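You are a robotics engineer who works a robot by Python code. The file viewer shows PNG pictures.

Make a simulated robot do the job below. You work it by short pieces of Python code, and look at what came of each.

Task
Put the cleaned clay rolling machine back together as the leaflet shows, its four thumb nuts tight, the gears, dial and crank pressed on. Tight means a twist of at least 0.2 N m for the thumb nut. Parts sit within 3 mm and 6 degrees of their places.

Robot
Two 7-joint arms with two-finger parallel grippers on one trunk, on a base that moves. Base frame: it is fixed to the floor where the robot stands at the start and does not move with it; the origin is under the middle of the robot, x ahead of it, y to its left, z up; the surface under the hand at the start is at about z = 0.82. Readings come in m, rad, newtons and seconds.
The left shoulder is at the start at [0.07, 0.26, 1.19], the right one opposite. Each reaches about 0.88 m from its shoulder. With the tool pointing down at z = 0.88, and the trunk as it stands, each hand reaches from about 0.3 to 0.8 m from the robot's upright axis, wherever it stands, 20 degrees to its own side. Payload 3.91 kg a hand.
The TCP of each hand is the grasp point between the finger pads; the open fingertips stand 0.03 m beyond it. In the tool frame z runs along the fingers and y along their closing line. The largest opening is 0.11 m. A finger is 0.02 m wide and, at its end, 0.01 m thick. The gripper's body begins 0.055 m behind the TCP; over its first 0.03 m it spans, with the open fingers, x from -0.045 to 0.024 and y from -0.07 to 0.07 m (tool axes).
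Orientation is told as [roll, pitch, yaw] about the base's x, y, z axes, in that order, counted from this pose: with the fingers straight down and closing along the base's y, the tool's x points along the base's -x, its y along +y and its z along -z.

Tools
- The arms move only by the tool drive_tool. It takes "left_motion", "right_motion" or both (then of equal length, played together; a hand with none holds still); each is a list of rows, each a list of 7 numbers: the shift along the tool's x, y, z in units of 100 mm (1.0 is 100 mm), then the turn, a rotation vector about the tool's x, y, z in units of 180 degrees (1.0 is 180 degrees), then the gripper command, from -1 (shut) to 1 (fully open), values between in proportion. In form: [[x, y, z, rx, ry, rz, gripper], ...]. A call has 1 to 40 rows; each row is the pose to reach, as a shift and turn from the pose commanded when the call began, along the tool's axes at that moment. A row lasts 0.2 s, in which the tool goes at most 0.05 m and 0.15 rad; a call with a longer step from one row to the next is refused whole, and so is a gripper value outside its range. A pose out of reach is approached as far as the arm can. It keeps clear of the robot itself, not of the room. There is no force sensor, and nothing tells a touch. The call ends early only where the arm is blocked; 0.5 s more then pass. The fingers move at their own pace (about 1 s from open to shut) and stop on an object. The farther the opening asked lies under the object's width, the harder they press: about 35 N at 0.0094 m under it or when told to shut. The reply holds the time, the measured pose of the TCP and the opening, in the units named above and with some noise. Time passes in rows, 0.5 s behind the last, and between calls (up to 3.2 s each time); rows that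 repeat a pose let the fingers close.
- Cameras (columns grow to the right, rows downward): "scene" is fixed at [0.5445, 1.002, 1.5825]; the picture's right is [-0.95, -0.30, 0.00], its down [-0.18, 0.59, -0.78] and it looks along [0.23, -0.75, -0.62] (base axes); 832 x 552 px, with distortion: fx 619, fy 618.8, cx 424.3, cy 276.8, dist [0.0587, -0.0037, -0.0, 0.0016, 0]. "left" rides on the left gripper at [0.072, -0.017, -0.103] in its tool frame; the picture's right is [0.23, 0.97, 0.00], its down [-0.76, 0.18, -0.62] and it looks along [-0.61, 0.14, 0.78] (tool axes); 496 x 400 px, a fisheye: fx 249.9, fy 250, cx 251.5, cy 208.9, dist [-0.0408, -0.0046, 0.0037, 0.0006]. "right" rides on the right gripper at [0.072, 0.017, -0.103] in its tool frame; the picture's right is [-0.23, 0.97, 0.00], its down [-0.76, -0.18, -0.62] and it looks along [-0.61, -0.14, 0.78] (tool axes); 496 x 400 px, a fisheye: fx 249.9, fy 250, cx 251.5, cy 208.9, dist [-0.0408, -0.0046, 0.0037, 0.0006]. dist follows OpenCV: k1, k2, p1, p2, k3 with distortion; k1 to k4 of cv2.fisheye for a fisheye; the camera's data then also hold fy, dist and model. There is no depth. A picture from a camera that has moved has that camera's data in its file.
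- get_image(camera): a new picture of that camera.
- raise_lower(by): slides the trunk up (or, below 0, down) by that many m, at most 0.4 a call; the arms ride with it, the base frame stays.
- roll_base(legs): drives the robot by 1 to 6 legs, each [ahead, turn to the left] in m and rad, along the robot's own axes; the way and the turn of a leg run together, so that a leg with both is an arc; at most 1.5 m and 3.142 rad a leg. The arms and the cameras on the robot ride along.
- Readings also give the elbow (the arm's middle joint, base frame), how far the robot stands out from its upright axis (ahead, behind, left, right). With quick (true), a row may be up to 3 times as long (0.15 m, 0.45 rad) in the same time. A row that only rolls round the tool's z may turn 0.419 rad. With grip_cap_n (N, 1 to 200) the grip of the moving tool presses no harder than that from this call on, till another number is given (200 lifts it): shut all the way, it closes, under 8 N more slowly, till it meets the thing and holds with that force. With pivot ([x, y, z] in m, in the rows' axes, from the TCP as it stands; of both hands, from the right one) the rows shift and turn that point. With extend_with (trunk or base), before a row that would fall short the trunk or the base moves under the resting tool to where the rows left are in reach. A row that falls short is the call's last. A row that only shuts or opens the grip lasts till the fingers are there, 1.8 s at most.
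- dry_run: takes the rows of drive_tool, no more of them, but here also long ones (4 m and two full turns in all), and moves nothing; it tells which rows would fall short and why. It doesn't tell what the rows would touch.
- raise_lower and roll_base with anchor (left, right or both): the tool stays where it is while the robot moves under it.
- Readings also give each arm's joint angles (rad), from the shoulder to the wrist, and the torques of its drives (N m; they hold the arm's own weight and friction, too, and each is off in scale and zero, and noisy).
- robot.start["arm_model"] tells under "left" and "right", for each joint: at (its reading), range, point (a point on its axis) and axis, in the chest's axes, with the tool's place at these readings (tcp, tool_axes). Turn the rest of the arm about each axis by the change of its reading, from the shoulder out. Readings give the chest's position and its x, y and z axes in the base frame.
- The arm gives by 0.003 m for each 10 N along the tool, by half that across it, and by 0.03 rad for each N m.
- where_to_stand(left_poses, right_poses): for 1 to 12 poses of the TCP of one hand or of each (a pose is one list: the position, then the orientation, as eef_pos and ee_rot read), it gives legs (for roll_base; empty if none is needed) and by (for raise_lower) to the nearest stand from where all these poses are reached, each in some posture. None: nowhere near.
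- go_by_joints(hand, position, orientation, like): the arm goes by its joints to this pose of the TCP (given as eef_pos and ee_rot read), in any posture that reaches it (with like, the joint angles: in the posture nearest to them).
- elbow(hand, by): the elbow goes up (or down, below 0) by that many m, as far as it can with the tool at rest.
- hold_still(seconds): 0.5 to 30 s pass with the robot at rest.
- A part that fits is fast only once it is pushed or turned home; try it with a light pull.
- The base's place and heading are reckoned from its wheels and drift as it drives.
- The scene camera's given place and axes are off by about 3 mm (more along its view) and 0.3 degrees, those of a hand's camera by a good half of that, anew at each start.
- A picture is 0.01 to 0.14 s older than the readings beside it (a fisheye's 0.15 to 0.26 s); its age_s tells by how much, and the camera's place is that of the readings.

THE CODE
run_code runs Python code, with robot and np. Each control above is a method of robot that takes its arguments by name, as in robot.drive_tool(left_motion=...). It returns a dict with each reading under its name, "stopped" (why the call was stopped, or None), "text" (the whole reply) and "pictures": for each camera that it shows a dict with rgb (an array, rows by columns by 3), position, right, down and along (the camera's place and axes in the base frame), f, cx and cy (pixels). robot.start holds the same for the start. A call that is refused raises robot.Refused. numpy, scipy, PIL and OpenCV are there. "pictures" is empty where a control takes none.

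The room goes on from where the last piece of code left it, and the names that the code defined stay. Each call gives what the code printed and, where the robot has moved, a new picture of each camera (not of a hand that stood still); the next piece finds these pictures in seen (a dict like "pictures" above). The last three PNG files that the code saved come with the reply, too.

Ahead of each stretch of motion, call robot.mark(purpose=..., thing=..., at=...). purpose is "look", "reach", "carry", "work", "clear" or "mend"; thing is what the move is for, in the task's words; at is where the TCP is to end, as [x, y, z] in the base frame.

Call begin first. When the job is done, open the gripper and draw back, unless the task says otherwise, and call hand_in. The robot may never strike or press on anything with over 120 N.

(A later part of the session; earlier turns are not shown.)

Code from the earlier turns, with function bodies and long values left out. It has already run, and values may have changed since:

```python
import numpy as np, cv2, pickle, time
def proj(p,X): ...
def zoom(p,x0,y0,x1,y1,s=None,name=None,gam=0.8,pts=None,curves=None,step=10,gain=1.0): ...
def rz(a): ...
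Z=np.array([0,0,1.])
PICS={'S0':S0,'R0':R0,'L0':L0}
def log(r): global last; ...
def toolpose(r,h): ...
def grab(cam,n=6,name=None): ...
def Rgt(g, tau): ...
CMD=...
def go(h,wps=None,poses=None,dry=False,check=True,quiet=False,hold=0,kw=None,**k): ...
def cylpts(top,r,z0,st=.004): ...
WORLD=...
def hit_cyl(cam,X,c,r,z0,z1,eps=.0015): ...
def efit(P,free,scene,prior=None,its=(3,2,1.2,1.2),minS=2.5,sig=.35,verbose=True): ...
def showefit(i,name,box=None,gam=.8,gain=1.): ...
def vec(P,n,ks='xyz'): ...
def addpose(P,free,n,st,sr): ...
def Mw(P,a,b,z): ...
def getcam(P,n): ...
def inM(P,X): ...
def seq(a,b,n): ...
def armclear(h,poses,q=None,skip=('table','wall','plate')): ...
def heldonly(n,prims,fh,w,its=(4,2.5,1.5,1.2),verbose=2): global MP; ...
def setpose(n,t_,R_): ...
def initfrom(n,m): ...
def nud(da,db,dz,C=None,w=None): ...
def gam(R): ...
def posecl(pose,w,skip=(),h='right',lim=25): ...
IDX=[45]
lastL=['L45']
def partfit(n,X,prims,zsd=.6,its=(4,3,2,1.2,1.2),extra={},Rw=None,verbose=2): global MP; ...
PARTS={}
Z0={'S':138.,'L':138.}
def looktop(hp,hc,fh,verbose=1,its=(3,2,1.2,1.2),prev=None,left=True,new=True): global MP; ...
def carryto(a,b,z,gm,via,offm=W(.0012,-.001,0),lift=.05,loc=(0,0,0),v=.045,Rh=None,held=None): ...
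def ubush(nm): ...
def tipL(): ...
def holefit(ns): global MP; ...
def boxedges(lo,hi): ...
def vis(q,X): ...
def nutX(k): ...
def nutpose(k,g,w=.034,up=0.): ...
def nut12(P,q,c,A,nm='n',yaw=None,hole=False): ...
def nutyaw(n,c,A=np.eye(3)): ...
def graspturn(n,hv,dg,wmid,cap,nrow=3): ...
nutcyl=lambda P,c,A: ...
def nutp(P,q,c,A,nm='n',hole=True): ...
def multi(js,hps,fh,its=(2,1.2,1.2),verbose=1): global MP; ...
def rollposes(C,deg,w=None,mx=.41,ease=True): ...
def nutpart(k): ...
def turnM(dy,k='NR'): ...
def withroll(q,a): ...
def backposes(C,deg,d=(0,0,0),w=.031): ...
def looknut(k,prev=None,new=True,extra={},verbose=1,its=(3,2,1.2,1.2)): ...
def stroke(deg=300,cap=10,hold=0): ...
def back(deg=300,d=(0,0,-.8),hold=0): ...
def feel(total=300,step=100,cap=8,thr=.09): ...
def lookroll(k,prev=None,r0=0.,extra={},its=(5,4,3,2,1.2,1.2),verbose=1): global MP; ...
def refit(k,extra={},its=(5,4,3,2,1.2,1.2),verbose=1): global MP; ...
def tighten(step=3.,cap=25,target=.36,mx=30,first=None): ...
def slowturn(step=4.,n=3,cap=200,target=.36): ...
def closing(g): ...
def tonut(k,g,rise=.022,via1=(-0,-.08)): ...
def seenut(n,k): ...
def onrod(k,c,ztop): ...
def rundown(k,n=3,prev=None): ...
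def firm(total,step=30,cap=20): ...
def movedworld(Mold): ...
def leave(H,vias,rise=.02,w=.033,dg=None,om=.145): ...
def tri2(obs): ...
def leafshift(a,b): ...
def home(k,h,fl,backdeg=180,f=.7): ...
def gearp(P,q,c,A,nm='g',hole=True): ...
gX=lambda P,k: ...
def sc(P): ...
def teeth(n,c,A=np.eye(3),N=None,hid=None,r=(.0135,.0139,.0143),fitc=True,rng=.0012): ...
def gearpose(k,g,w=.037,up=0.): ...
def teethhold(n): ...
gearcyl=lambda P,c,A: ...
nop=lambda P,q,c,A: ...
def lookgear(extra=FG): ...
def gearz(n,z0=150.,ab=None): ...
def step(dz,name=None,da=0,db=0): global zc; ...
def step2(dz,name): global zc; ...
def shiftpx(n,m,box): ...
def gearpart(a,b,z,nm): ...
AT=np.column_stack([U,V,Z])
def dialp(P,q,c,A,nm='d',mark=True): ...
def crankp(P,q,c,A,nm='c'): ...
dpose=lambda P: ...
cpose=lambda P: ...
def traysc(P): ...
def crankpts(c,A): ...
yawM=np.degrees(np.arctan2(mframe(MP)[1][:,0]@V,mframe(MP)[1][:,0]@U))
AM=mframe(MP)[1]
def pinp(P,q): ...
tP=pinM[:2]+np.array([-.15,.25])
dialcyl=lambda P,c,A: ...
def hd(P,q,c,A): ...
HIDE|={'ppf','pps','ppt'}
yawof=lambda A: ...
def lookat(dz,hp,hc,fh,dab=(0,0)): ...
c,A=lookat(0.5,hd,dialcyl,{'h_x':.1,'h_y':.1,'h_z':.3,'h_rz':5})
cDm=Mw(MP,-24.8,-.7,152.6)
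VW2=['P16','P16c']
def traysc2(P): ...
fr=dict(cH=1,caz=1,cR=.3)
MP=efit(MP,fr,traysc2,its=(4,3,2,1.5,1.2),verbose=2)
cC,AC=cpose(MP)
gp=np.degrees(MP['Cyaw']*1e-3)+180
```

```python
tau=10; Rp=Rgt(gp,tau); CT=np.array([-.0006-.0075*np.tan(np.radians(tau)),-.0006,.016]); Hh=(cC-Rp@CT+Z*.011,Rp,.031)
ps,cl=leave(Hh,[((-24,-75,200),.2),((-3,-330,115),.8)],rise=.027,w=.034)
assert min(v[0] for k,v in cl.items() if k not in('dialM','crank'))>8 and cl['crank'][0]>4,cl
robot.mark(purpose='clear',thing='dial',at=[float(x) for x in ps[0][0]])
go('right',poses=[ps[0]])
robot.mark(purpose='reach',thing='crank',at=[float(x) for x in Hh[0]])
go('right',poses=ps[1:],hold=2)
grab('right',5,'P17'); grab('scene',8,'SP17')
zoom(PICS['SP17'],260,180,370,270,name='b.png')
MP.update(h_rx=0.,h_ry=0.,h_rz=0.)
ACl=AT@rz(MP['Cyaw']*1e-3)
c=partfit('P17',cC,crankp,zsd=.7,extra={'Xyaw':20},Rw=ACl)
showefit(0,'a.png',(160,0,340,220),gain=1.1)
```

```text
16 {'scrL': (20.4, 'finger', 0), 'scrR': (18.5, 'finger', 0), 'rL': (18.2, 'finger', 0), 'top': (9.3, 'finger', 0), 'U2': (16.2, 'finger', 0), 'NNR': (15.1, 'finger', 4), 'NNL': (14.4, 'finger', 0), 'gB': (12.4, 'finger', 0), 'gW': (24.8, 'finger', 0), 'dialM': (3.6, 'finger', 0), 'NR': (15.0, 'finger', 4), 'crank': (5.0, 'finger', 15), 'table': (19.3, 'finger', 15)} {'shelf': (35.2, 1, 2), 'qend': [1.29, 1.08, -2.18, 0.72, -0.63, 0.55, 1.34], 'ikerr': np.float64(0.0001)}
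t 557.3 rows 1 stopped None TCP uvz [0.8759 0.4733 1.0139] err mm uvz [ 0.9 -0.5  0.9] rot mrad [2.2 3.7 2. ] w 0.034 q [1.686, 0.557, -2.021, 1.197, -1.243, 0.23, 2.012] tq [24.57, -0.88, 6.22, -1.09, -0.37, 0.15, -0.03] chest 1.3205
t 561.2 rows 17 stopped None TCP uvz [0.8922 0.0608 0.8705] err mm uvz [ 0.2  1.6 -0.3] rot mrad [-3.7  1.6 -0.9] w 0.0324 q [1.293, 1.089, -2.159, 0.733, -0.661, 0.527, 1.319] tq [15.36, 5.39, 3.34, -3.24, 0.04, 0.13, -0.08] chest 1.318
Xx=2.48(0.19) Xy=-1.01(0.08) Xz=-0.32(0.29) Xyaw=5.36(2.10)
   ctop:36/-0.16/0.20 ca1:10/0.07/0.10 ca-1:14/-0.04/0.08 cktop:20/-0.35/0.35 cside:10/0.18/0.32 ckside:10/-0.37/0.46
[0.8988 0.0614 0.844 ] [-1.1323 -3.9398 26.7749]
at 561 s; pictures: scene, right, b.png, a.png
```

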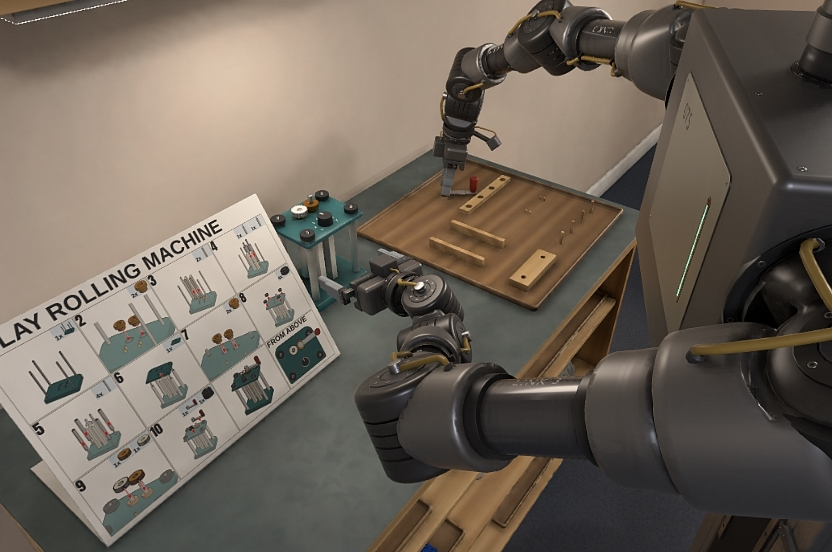

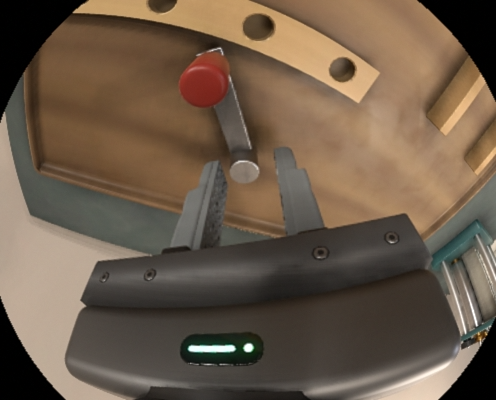

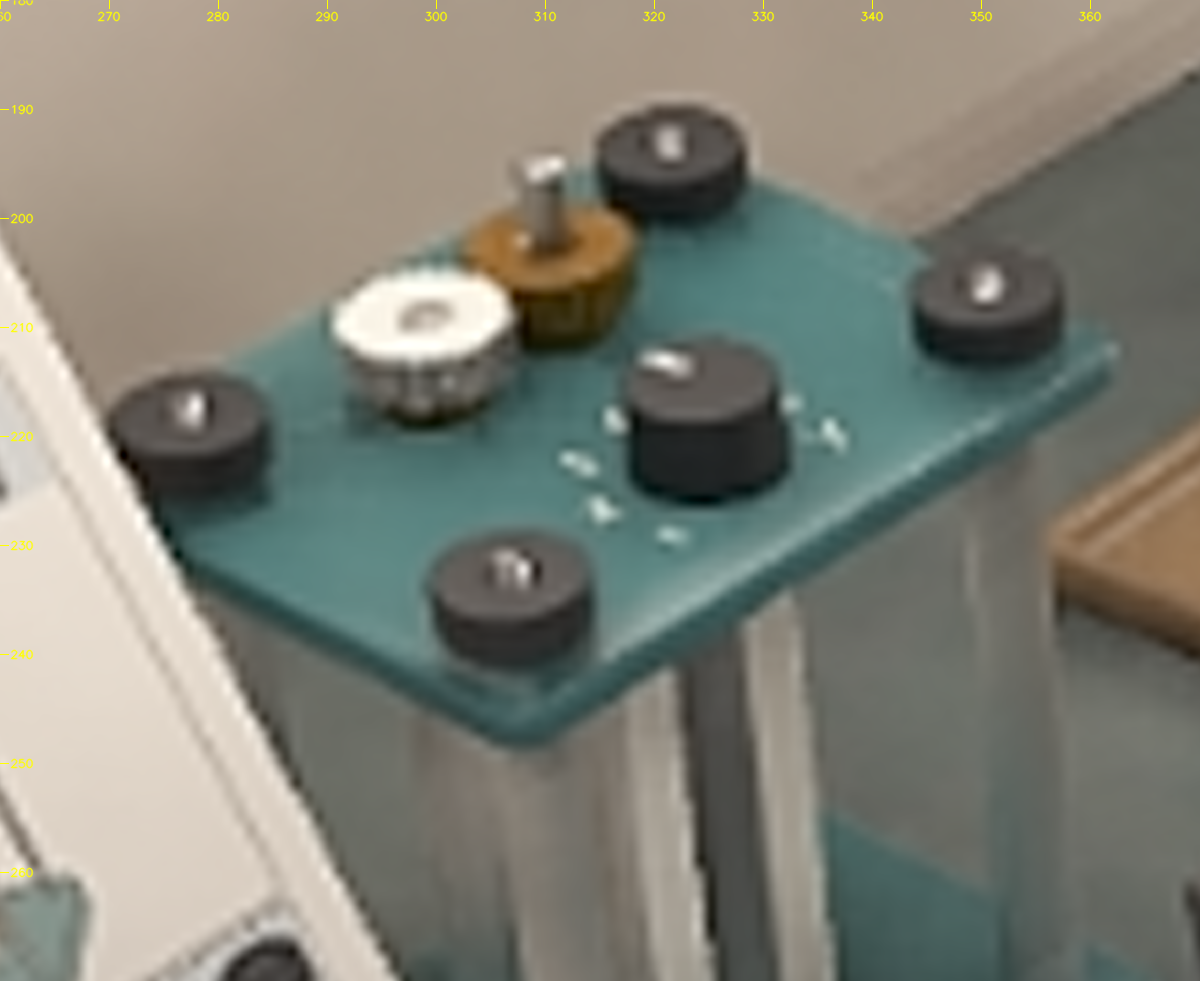

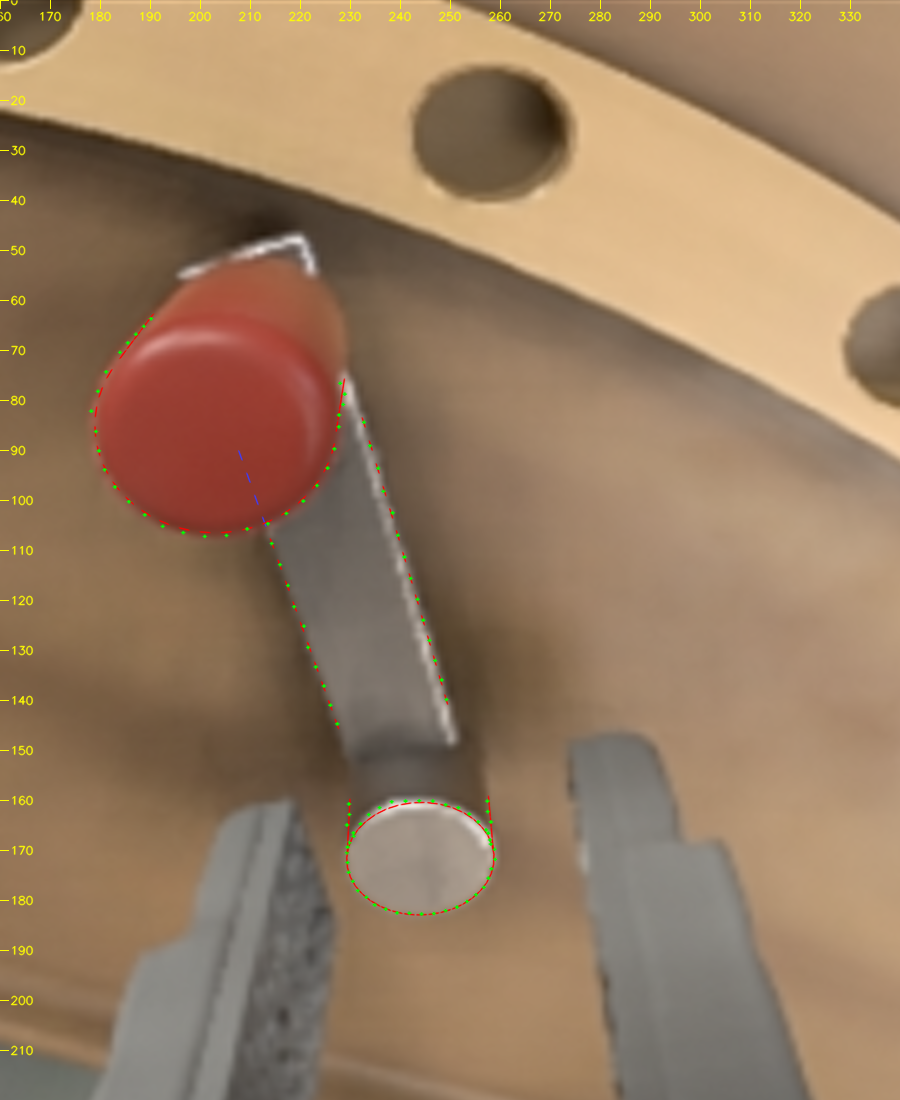

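```python
robot.mark(purpose='reach',thing='crank',at=[float(x) for x in CMD['right'][0]-Z*.0105])
hv=CT.copy(); hv[1]=-.0013
graspturn('P17',hv,0,.027,200,nrow=2)
MP['h_y']=-.55
c,A=heldonly('P17c',crankp,{'h_x':1,'h_y':1,'h_z':.7,'h_rx':10,'h_ry':10,'h_rz':40},.0175)
showefit(0,'a.png',(160,0,340,220),gain=1.1)
```

```text
move [  2.5  -1.5 -10.7] turn 0
t 562.7 rows 4 stopped None TCP uvz [0.8936 0.0583 0.8605] err mm uvz [-0.9  0.6  0.5] rot mrad [-2.3  1.4 -2.8] w 0.0169 q [1.244, 1.052, -2.161, 0.651, -0.632, 0.581, 1.326] tq [15.49, 5.72, 2.9, -4.2, 0.1, 0.14, -0.08] chest 1.318
h_x=-2.28(0.20) h_y=-0.52(0.18) h_z=16.22(0.33) h_rx=2.34(5.09) h_ry=-8.70(3.43) h_rz=-11.65(3.68)
   ctop:23/-0.33/0.37 ca1:10/0.11/0.12 ca-1:14/0.08/0.17 cktop:19/-0.08/0.19 ckside:10/-0.03/0.18
[0.8986 0.0622 0.8439] [5.266  7.3142]
at 563 s; pictures: scene, right, a.png
```

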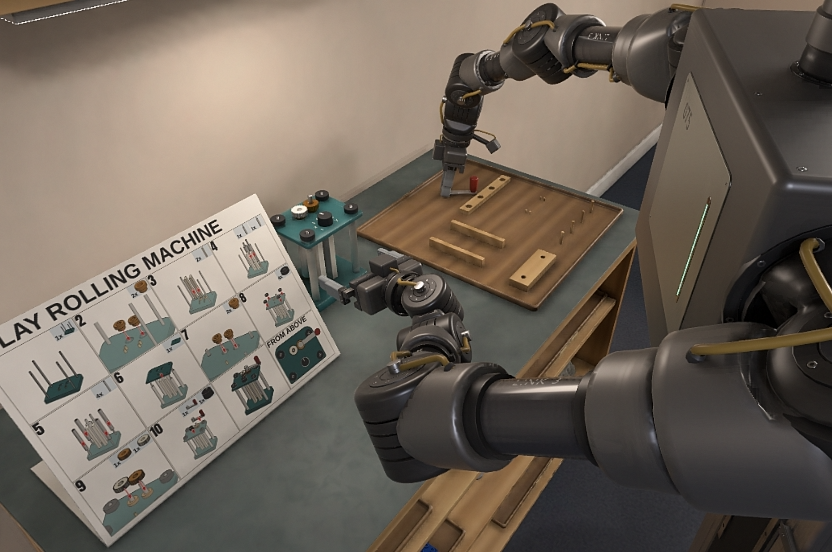

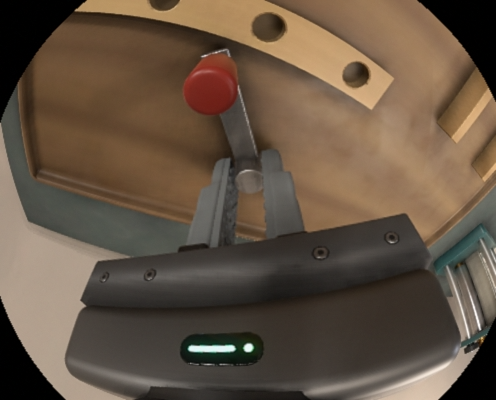

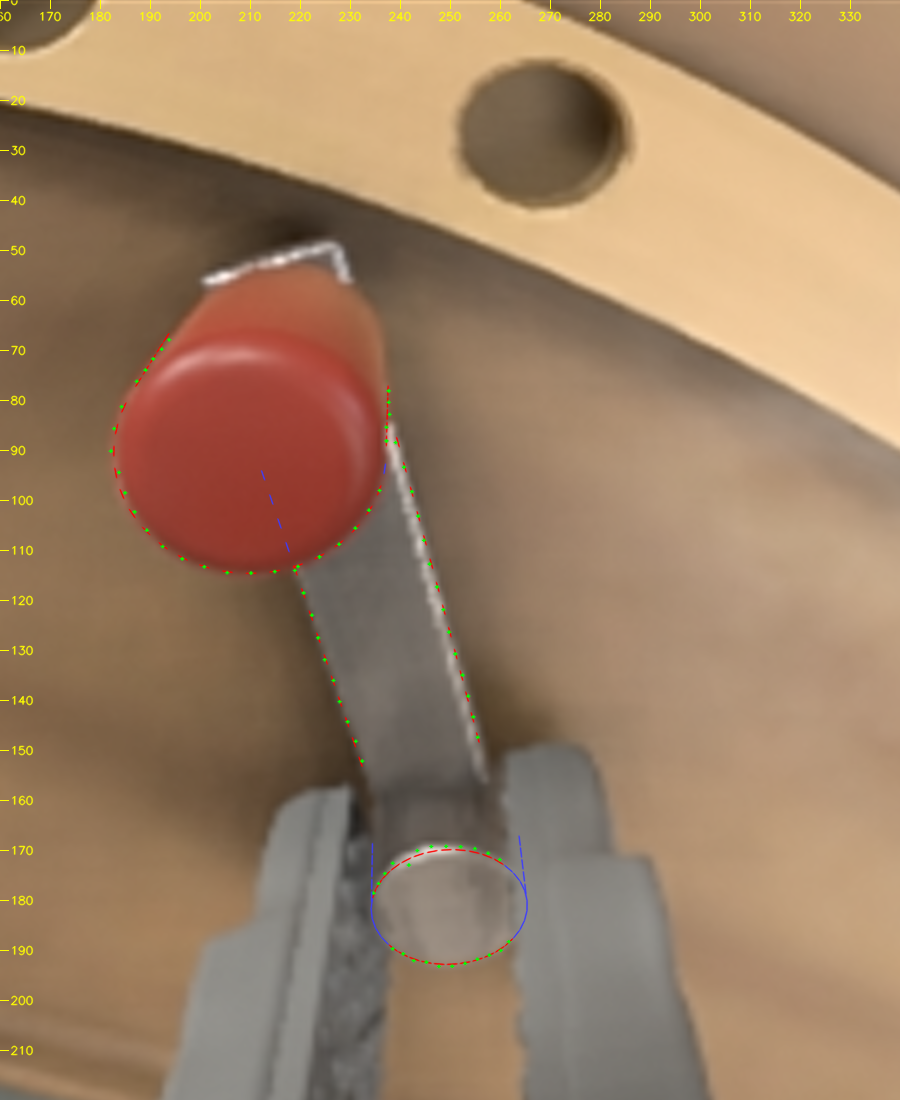

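```python
MP.update(h_rx=0.,h_ry=0.)
c,A=heldonly('P17c',crankp,{'h_x':.5,'h_y':.3,'h_z':.3,'h_rz':20,'ckz':.6,'ckx':.4,'ckR':.2},.0175)
href={k:MP[k] for k in ('h_x','h_y','h_z','h_rz')}
WORLD.pop('crank',None); hv=vec(MP,'h_'); print(tipL())
tL=np.array([25.3,-14.1]); RhC=AM@rz(-np.pi/2)
ps=carryto(tL[0],tL[1],191.,None,[((5,-170,-8),.75),((0,-70,6),.95),((0,-6,7),1)],offm=np.zeros(3),lift=.04,Rh=RhC)
go('right',poses=ps,hold=2,dry=True)
for p_ in ps: print(np.round(inM(MP,p_[0]+p_[1]@hv)),round(gam(p_[1])))
```

```text
h_x=-2.23(0.19) h_y=-0.56(0.12) h_z=16.29(0.26) h_rz=-11.16(2.93) ckz=24.14(0.46) ckx=66.63(0.23) ckR=9.67(0.08)
   ctop:23/-0.38/0.38 ca1:10/-0.02/0.16 ca-1:14/0.07/0.16 cktop:20/-0.04/0.15 ckside:10/0.03/0.16
[0.8986 0.0622 0.8438] [0. 0.]
[ 25.5544 -14.5535]
15 {'table': (11.1, 'finger', 0), 'rL': (8.3, 'finger', 14), 'gB': (24.8, 'finger', 14)} {'shelf': (21.1, 1, 12), 'qend': [1.77, 0.6, -2.18, 1.06, -1.05, 0.47, 1.02], 'ikerr': np.float64(0.0001)}
17 rows: every row is in reach
[  13. -413.   18.] 37
[  14. -410.   42.] 38
[  16. -380.   66.] 43
[  19. -343.   88.] 49
[  22. -306.  111.] 55
[  25. -269.  133.] 61
[  28. -232.  155.] 68
[  30. -193.  174.] 74
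[  29. -152.  187.] 79
[  27. -110.  193.] 83
[ 26. -73. 197.] 86
[ 25. -47. 198.] 87
[ 25. -30. 198.] 88
[ 25. -20. 197.] 88
[ 25. -14. 191.] 88
at 563 s; pictures: scene
```

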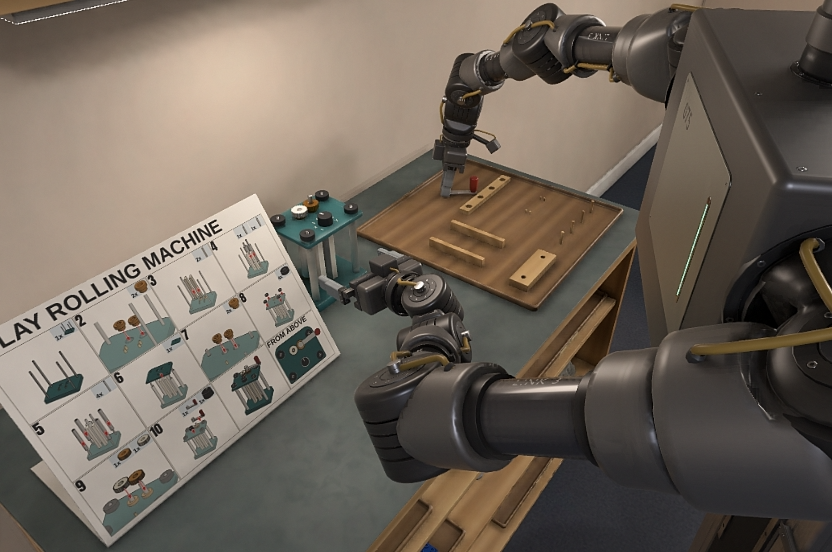

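```python
robot.mark(purpose='carry',thing='crank',at=[float(x) for x in ps[-1][0]])
go('right',poses=ps[:2])
grab('right',3,'P17d'); d1=shiftpx('P17c','P17d',(190,70,232,110)); print(d1)
m1=lambda n:(lambda f:np.array(np.nonzero((f[...,0]>1.8*f[...,1])&(f[...,0]>1.8*f[...,2])&(f[...,0]>90))).mean(1))(PICS[n]['f32'][40:140,160:260])
print(m1('P17c'),m1('P17d'))
assert np.linalg.norm(m1('P17c')-m1('P17d'))<4
go('right',poses=ps[2:],hold=2)
def hc_(P,q,c,A):
    pr=crankp(P,q,c,A)
    if q['cam']=='right': pr.pop('cside')
    return pr
def crankcyl(P,c,A):
    k=c+A@np.array([P['ckx'],0,P['ckz']])*1e-3
    return [(c,.0098,c[2]-.0205,c[2]+.0005),(k,.0105,k[2]-.037,k[2]+.0005)]+[(x,.009,x[2]-.007,x[2]+.0005) for x in [c+A@np.array([s,0,-P['caz']])*1e-3 for s in range(14,76,7)]]
Z0['L']=153.; HIDE-={'ppf','pps','ppt'}; HIDE|={'ppf','pps','ppt'}
c,A=looktop(hc_,crankcyl,{'h_x':.3,'h_y':.3,'h_z':.4,'h_rz':10,'h_rx':5,'h_ry':15,'LLa':.3,'LLb':.3},prev='none',its=(5,3,2,1.2,1.2))
print('yaw',yawof(A),tipL(),href)
showefit(0,'a.png',(130,20,400,260),gain=1.1); showefit(1,'b.png',(130,140,300,250),gain=1.1); showefit(2,'c.png',(280,150,370,240),gain=1.2)
```

```text
t 564.3 rows 2 stopped None TCP uvz [0.8951 0.0607 0.8938] err mm uvz [ 0.2 -0.3 -1.9] rot mrad [-3.8  0.2 -1.8] w 0.0169 q [1.375, 1.119, -2.164, 0.773, -0.737, 0.508, 1.274] tq [15.95, 3.9, 3.84, -3.09, -0.03, 0.08, -0.12] chest 1.318
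[ 0.99  0.   -0.1 ]
[45.6333 50.9535] [45.0868 51.1206]
t 567.4 rows 15 stopped None TCP uvz [0.9254 0.4536 1.0437] err mm uvz [ 1.6 -0.2 -0.5] rot mrad [ 4.4  1.7 -2.6] w 0.0169 q [1.733, 0.602, -2.066, 1.014, -1.141, 0.428, 0.951] tq [25.59, -1.43, 5.85, -1.9, 0.03, 0.3, -0.1] chest 1.318
h_x=-2.33(0.12) h_y=-0.50(0.15) h_z=16.59(0.20) h_rz=-10.43(3.05) h_rx=4.66(3.95) h_ry=-0.93(2.71) LLa=25.60(0.28) LLb=-14.37(0.27) R125.x=-0.08(0.12) R125.rx=2.20(1.13) R125.y=-0.75(0.14) R125.ry=-0.99(1.24) R125.z=0.85(0.16) R125.rz=0.84(1.06) sdx=0.17(0.07) sdy=0.16(0.07) L125.x=-1.30(0.27) L125.rx=-0.14(1.13) L125.y=-0.69(0.19) L125.ry=0.65(1.52) L125.z=0.45(0.24) L125.rz=-0.51(1.39)
held at [ 27.39 -14.26 191.11] tilt [-2.4 -5.1]
R125 [ 2.16 -0.48  0.35] [ 6.1  2.  -1.3] reading [ 1.6 -0.2 -0.5] prior [ 2.   0.3 -0.5]
yaw -90.03260404866671 [ 25.5944 -14.5064] {'h_x': np.float64(-2.2250600527174464), 'h_y': np.float64(-0.5560595982159869), 'h_z': np.float64(16.291497942035093), 'h_rz': np.float64(-11.161801925551108)}
at 567 s; pictures: scene, right, a.png, b.png, c.png
```

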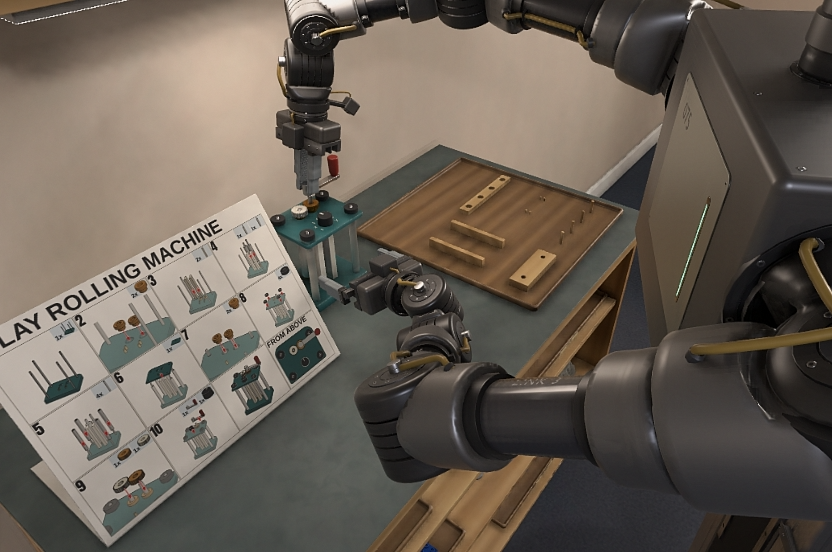

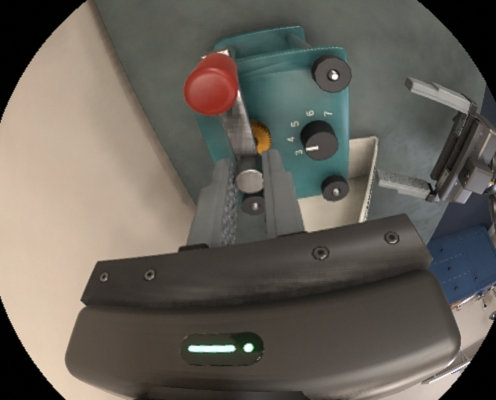

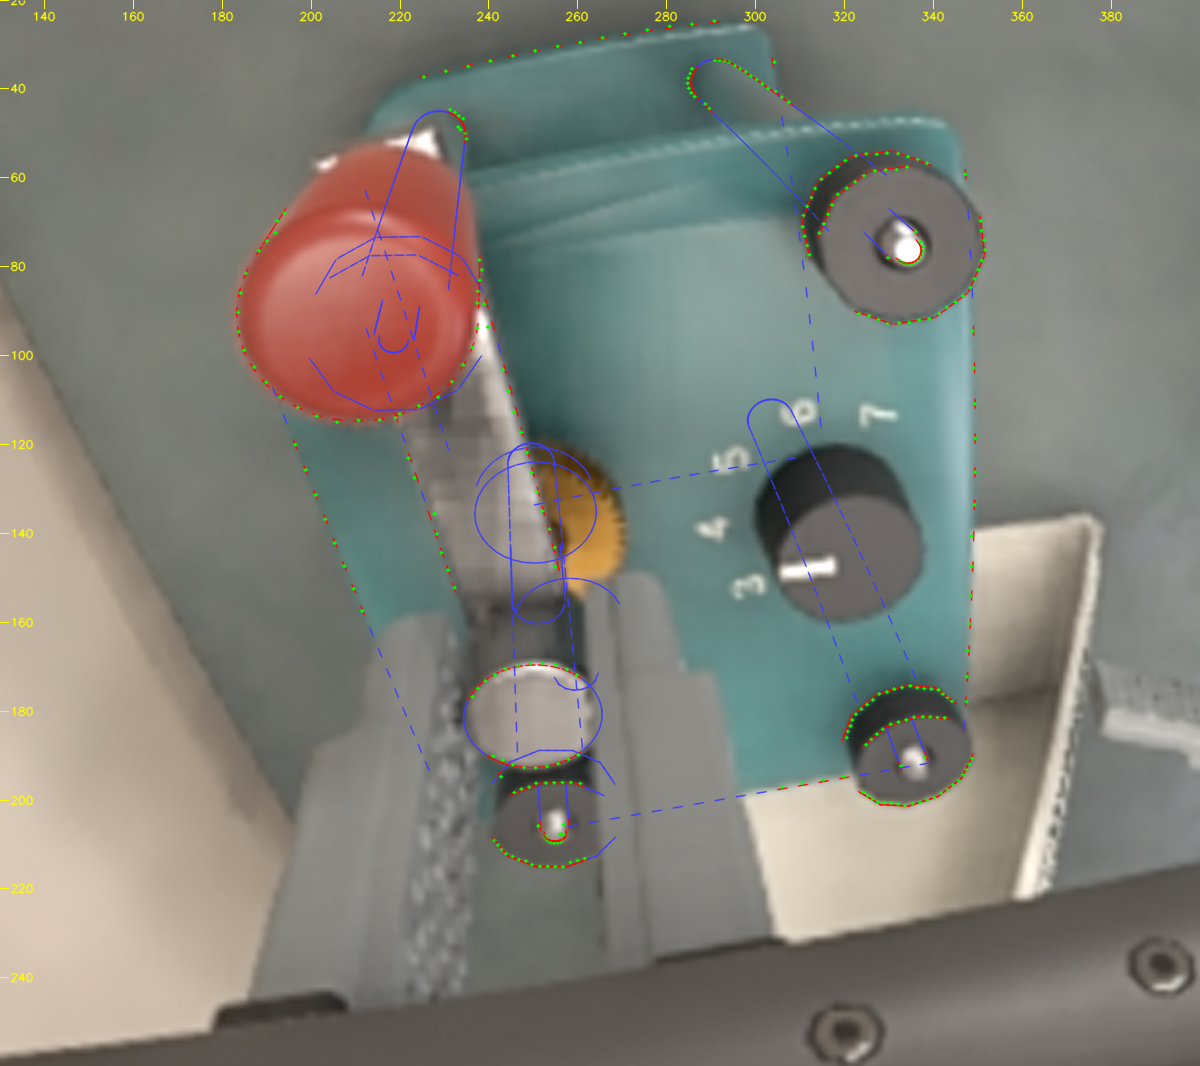

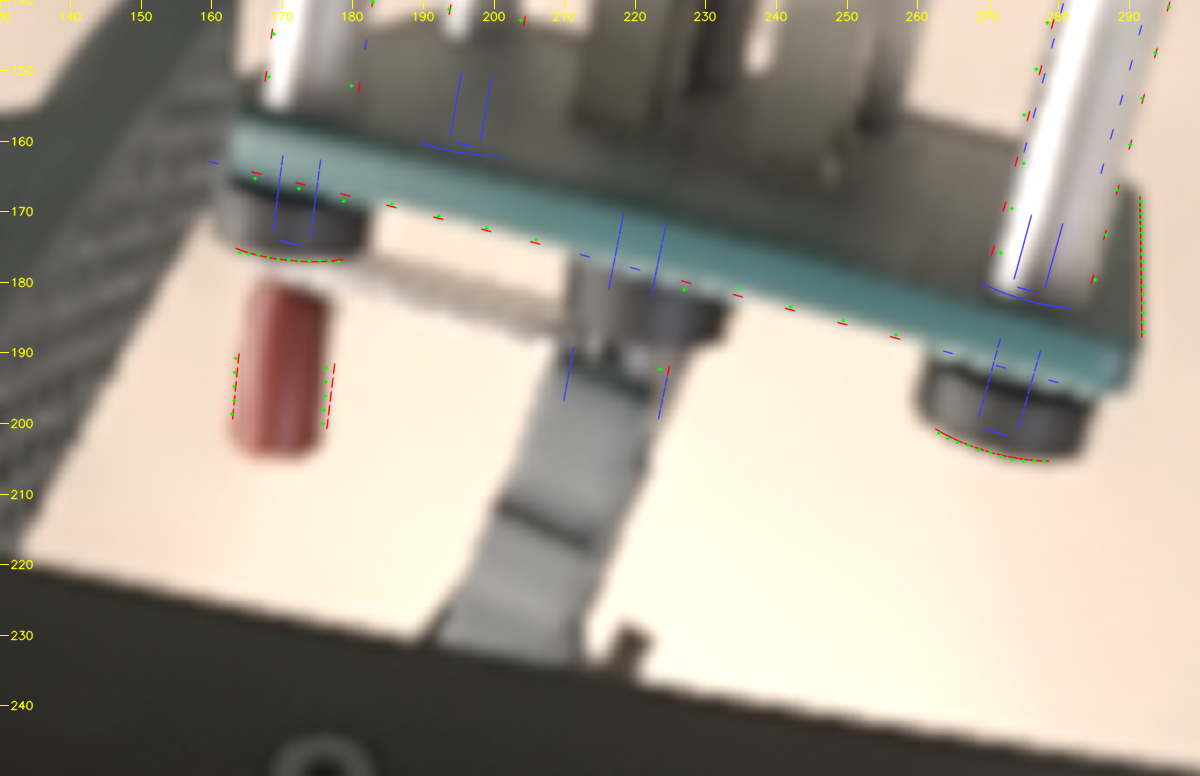

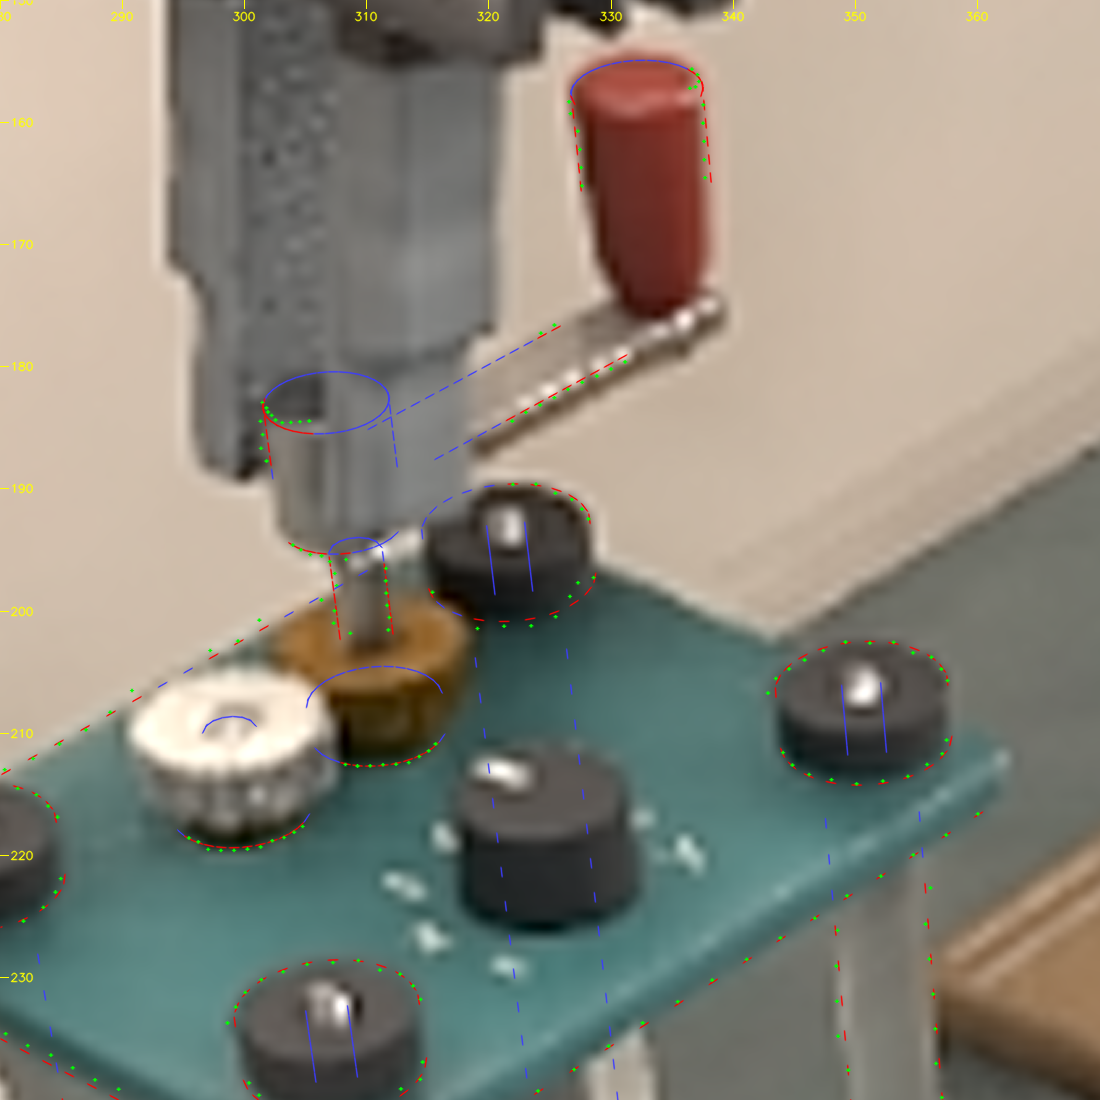

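```python
p1=nud(-.7,0,-2.3)
robot.mark(purpose='carry',thing='crank',at=[float(x) for x in p1[0]])
go('right',poses=[p1],hold=2)
FC={'h_x':.1,'h_y':.1,'h_z':.15,'h_rz':5,'h_ry':3}
c,A=lookat(-2.3,hc_,crankcyl,FC,dab=(-1.6,0)); print('yaw',yawof(A),tipL())
```

```text
t 568.1 rows 3 stopped None TCP uvz [0.9246 0.4533 1.0429] err mm uvz [ 1.4 -0.5  1. ] rot mrad [ 4.4  1.7 -2.6] w 0.0169 q [1.73, 0.604, -2.065, 1.019, -1.14, 0.424, 0.953] tq [25.05, -1.88, 5.84, -2.38, -0.01, 0.23, -0.08] chest 1.318
h_x=-2.34(0.07) h_y=-0.51(0.08) h_z=16.60(0.12) h_rz=-10.29(1.65) h_ry=-0.92(1.88) R126.x=0.50(0.12) R126.rx=2.27(1.14) R126.y=-1.43(0.13) R126.ry=-0.98(1.23) R126.z=0.15(0.15) R126.rz=1.14(1.03) sdx=0.19(0.07) sdy=0.14(0.07) L126.x=-1.42(0.27) L126.rx=-0.11(1.14) L126.y=-0.75(0.19) L126.ry=0.63(1.52) L126.z=0.46(0.24) L126.rz=-0.85(1.39)
held at [ 26.68 -14.98 189.83] tilt [-3.3 -5.4]
R126 [ 2.11 -1.22  1.39] [ 6.4  1.1 -0.8] reading [ 1.4 -0.5  1. ] prior [ 1.2 -0.   1.2]
yaw -89.9947865004099 [ 25.5944 -14.5064]
at 568 s; pictures: scene
```

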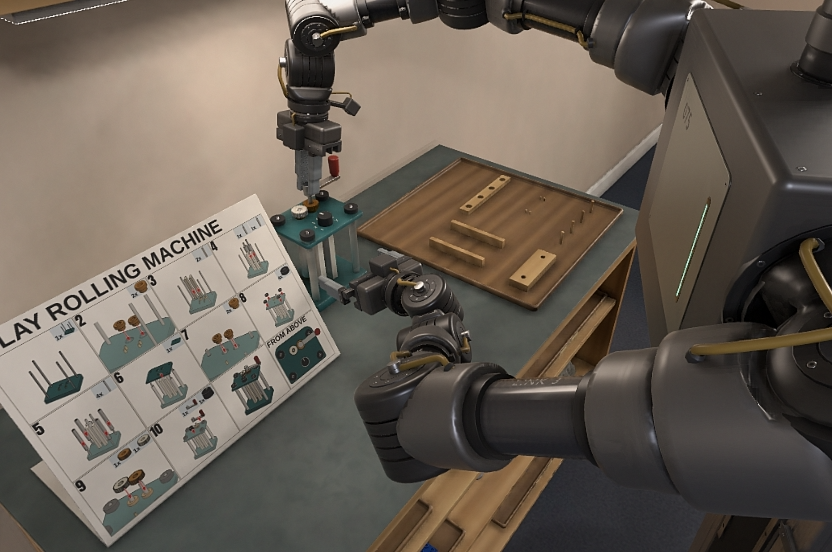

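```python
p1=nud(-.9,.35,-2.); p2=nud(-.9,.35,-4.5); p3=nud(-.9,.35,-7.5)
robot.mark(purpose='carry',thing='crank',at=[float(x) for x in p3[0]])
go('right',poses=[p1,p2,p3],hold=2)
c,A=lookat(-7.5,hc_,crankcyl,FC,dab=(-1.2,.5)); print('yaw',yawof(A),tipL())
showefit(2,'c.png',(280,150,370,240),gain=1.2)
```

```text
t 569.2 rows 5 stopped None TCP uvz [0.9248 0.4543 1.0353] err mm uvz [2.5 0.1 0.9] rot mrad [ 4.4  1.7 -2.6] w 0.0169 q [1.714, 0.607, -2.058, 1.026, -1.129, 0.41, 0.96] tq [25.36, -1.53, 5.99, -1.57, 0.04, 0.3, -0.05] chest 1.318
h_x=-2.37(0.07) h_y=-0.48(0.08) h_z=16.65(0.12) h_rz=-8.74(1.67) h_ry=-3.35(2.00) R127.x=-1.06(0.11) R127.rx=2.07(1.11) R127.y=-0.94(0.13) R127.ry=-1.28(1.27) R127.z=-0.25(0.15) R127.rz=1.29(1.03) sdx=0.18(0.07) sdy=0.17(0.07) L127.x=-1.15(0.27) L127.rx=0.09(1.14) L127.y=-0.80(0.20) L127.ry=0.51(1.52) L127.z=0.34(0.24) L127.rz=-0.52(1.40)
held at [ 25.01 -14.19 181.39] tilt [-3.6 -2.4]
R127 [ 1.37 -0.78  0.49] [ 5.8  0.9 -0.7] reading [2.5 0.1 0.9] prior [2.1 0.4 0.7]
yaw -89.90287624332493 [ 25.5944 -14.5064]
at 569 s; pictures: scene, right, c.png
```

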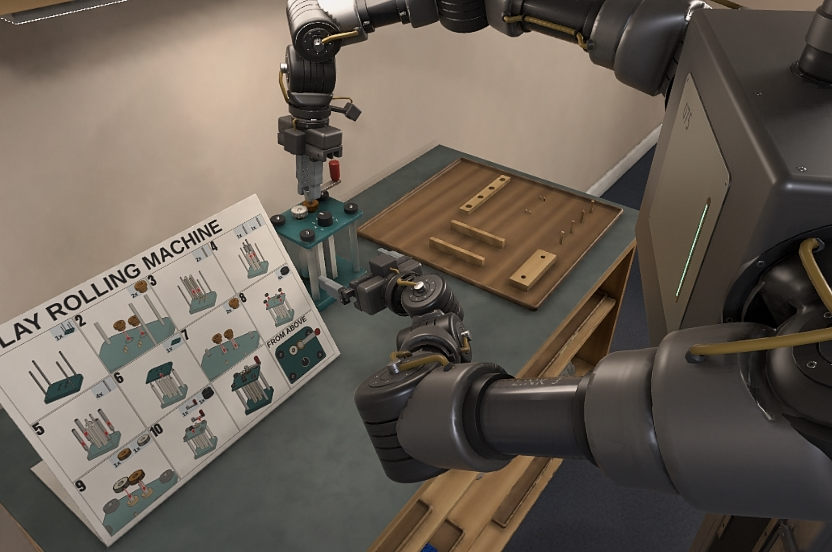

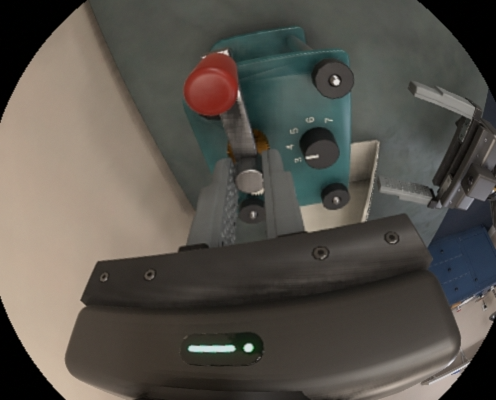

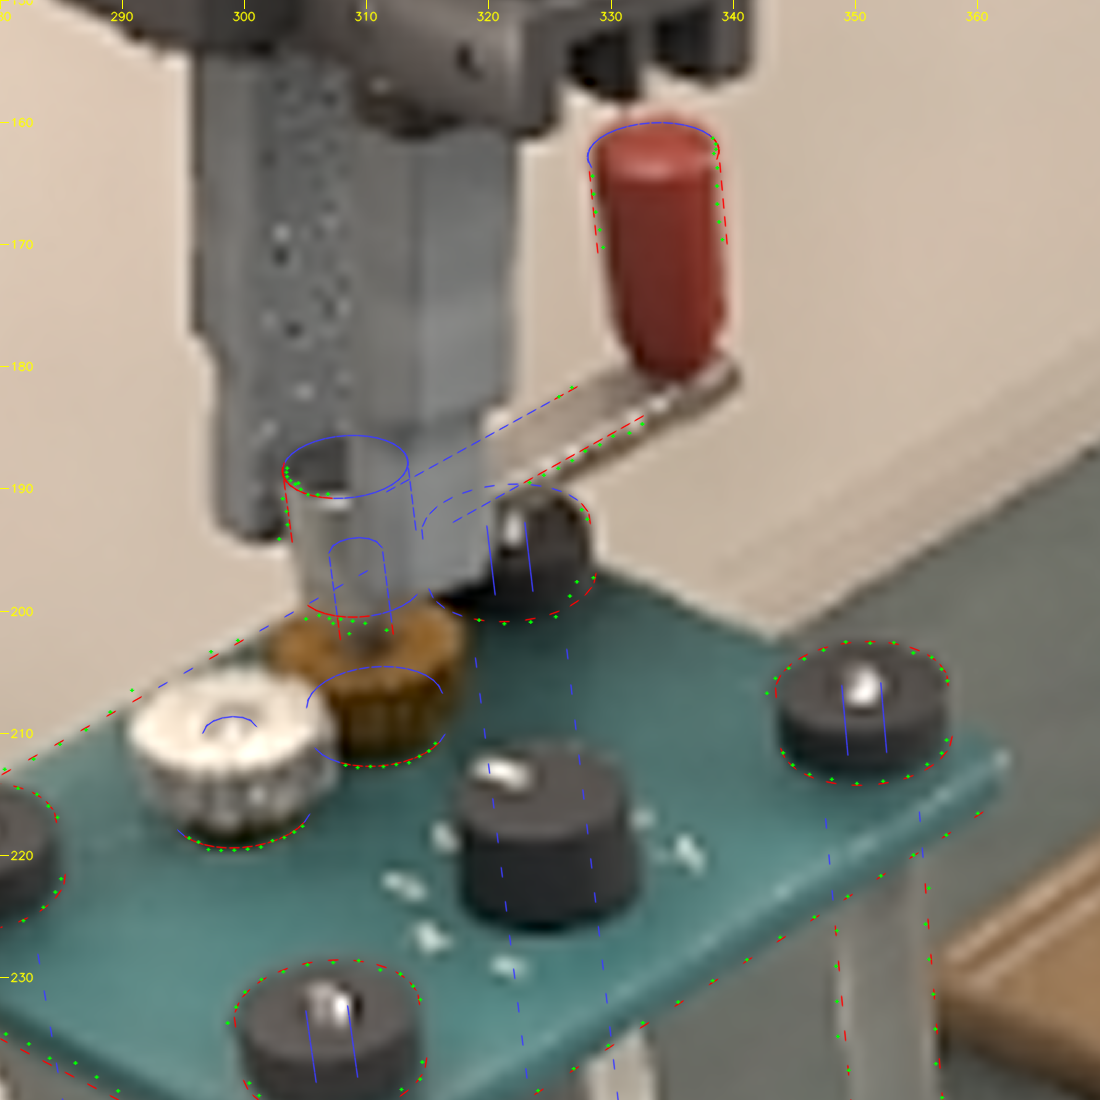

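```python
robot.mark(purpose='work',thing='crank',at=[float(x) for x in nud(.4,0,-10)[0]])
go('right',poses=[nud(.3,0,-5),nud(.5,0,-9.5),nud(.5,0,-13),nud(.5,0,-16.5)],hold=2)
dzr=(PICS['R127']['tp'][2]-toolpose(last,'right')[0][2])*1e3; print(dzr)
c,A=lookat(-dzr,hc_,crankcyl,{**FC,'h_z':.4,'h_ry':8},dab=(0,0)); print('yaw',yawof(A),tipL())
showefit(0,'a.png',(130,20,400,260),gain=1.1); showefit(2,'c.png',(280,150,370,240),gain=1.2)
```

```text
t 570.5 rows 6 stopped None TCP uvz [0.9234 0.4546 1.0262] err mm uvz [0.6 0.5 8.3] rot mrad [ 3.2 -3.2 -4.4] w 0.0169 q [1.691, 0.6, -2.058, 1.005, -1.114, 0.408, 0.953] tq [17.15, -1.89, 3.53, -0.38, -0.03, 0.19, -0.04] chest 1.3175
9.100000000000108
h_x=-2.41(0.08) h_y=-0.47(0.08) h_z=16.70(0.19) h_rz=-8.67(1.72) h_ry=-12.10(2.88) R128.x=0.39(0.10) R128.rx=1.79(1.06) R128.y=-0.73(0.12) R128.ry=-0.60(1.25) R128.z=0.39(0.14) R128.rz=1.10(0.95) sdx=0.14(0.08) sdy=0.15(0.07) L128.x=-0.38(0.27) L128.rx=-0.76(1.13) L128.y=0.02(0.20) L128.ry=0.90(1.53) L128.z=-0.35(0.24) L128.rz=0.05(1.39)
held at [ 25.2  -13.78 172.45] tilt [-6.6  6.8]
R128 [ 1.03 -0.4   8.09] [ 5.2 -2.  -3.5] reading [0.6 0.5 8.3] prior [0.4 0.2 7.7]
yaw -90.06052451583844 [ 25.5944 -14.5064]
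at 571 s; pictures: scene, right, a.png, c.png
```

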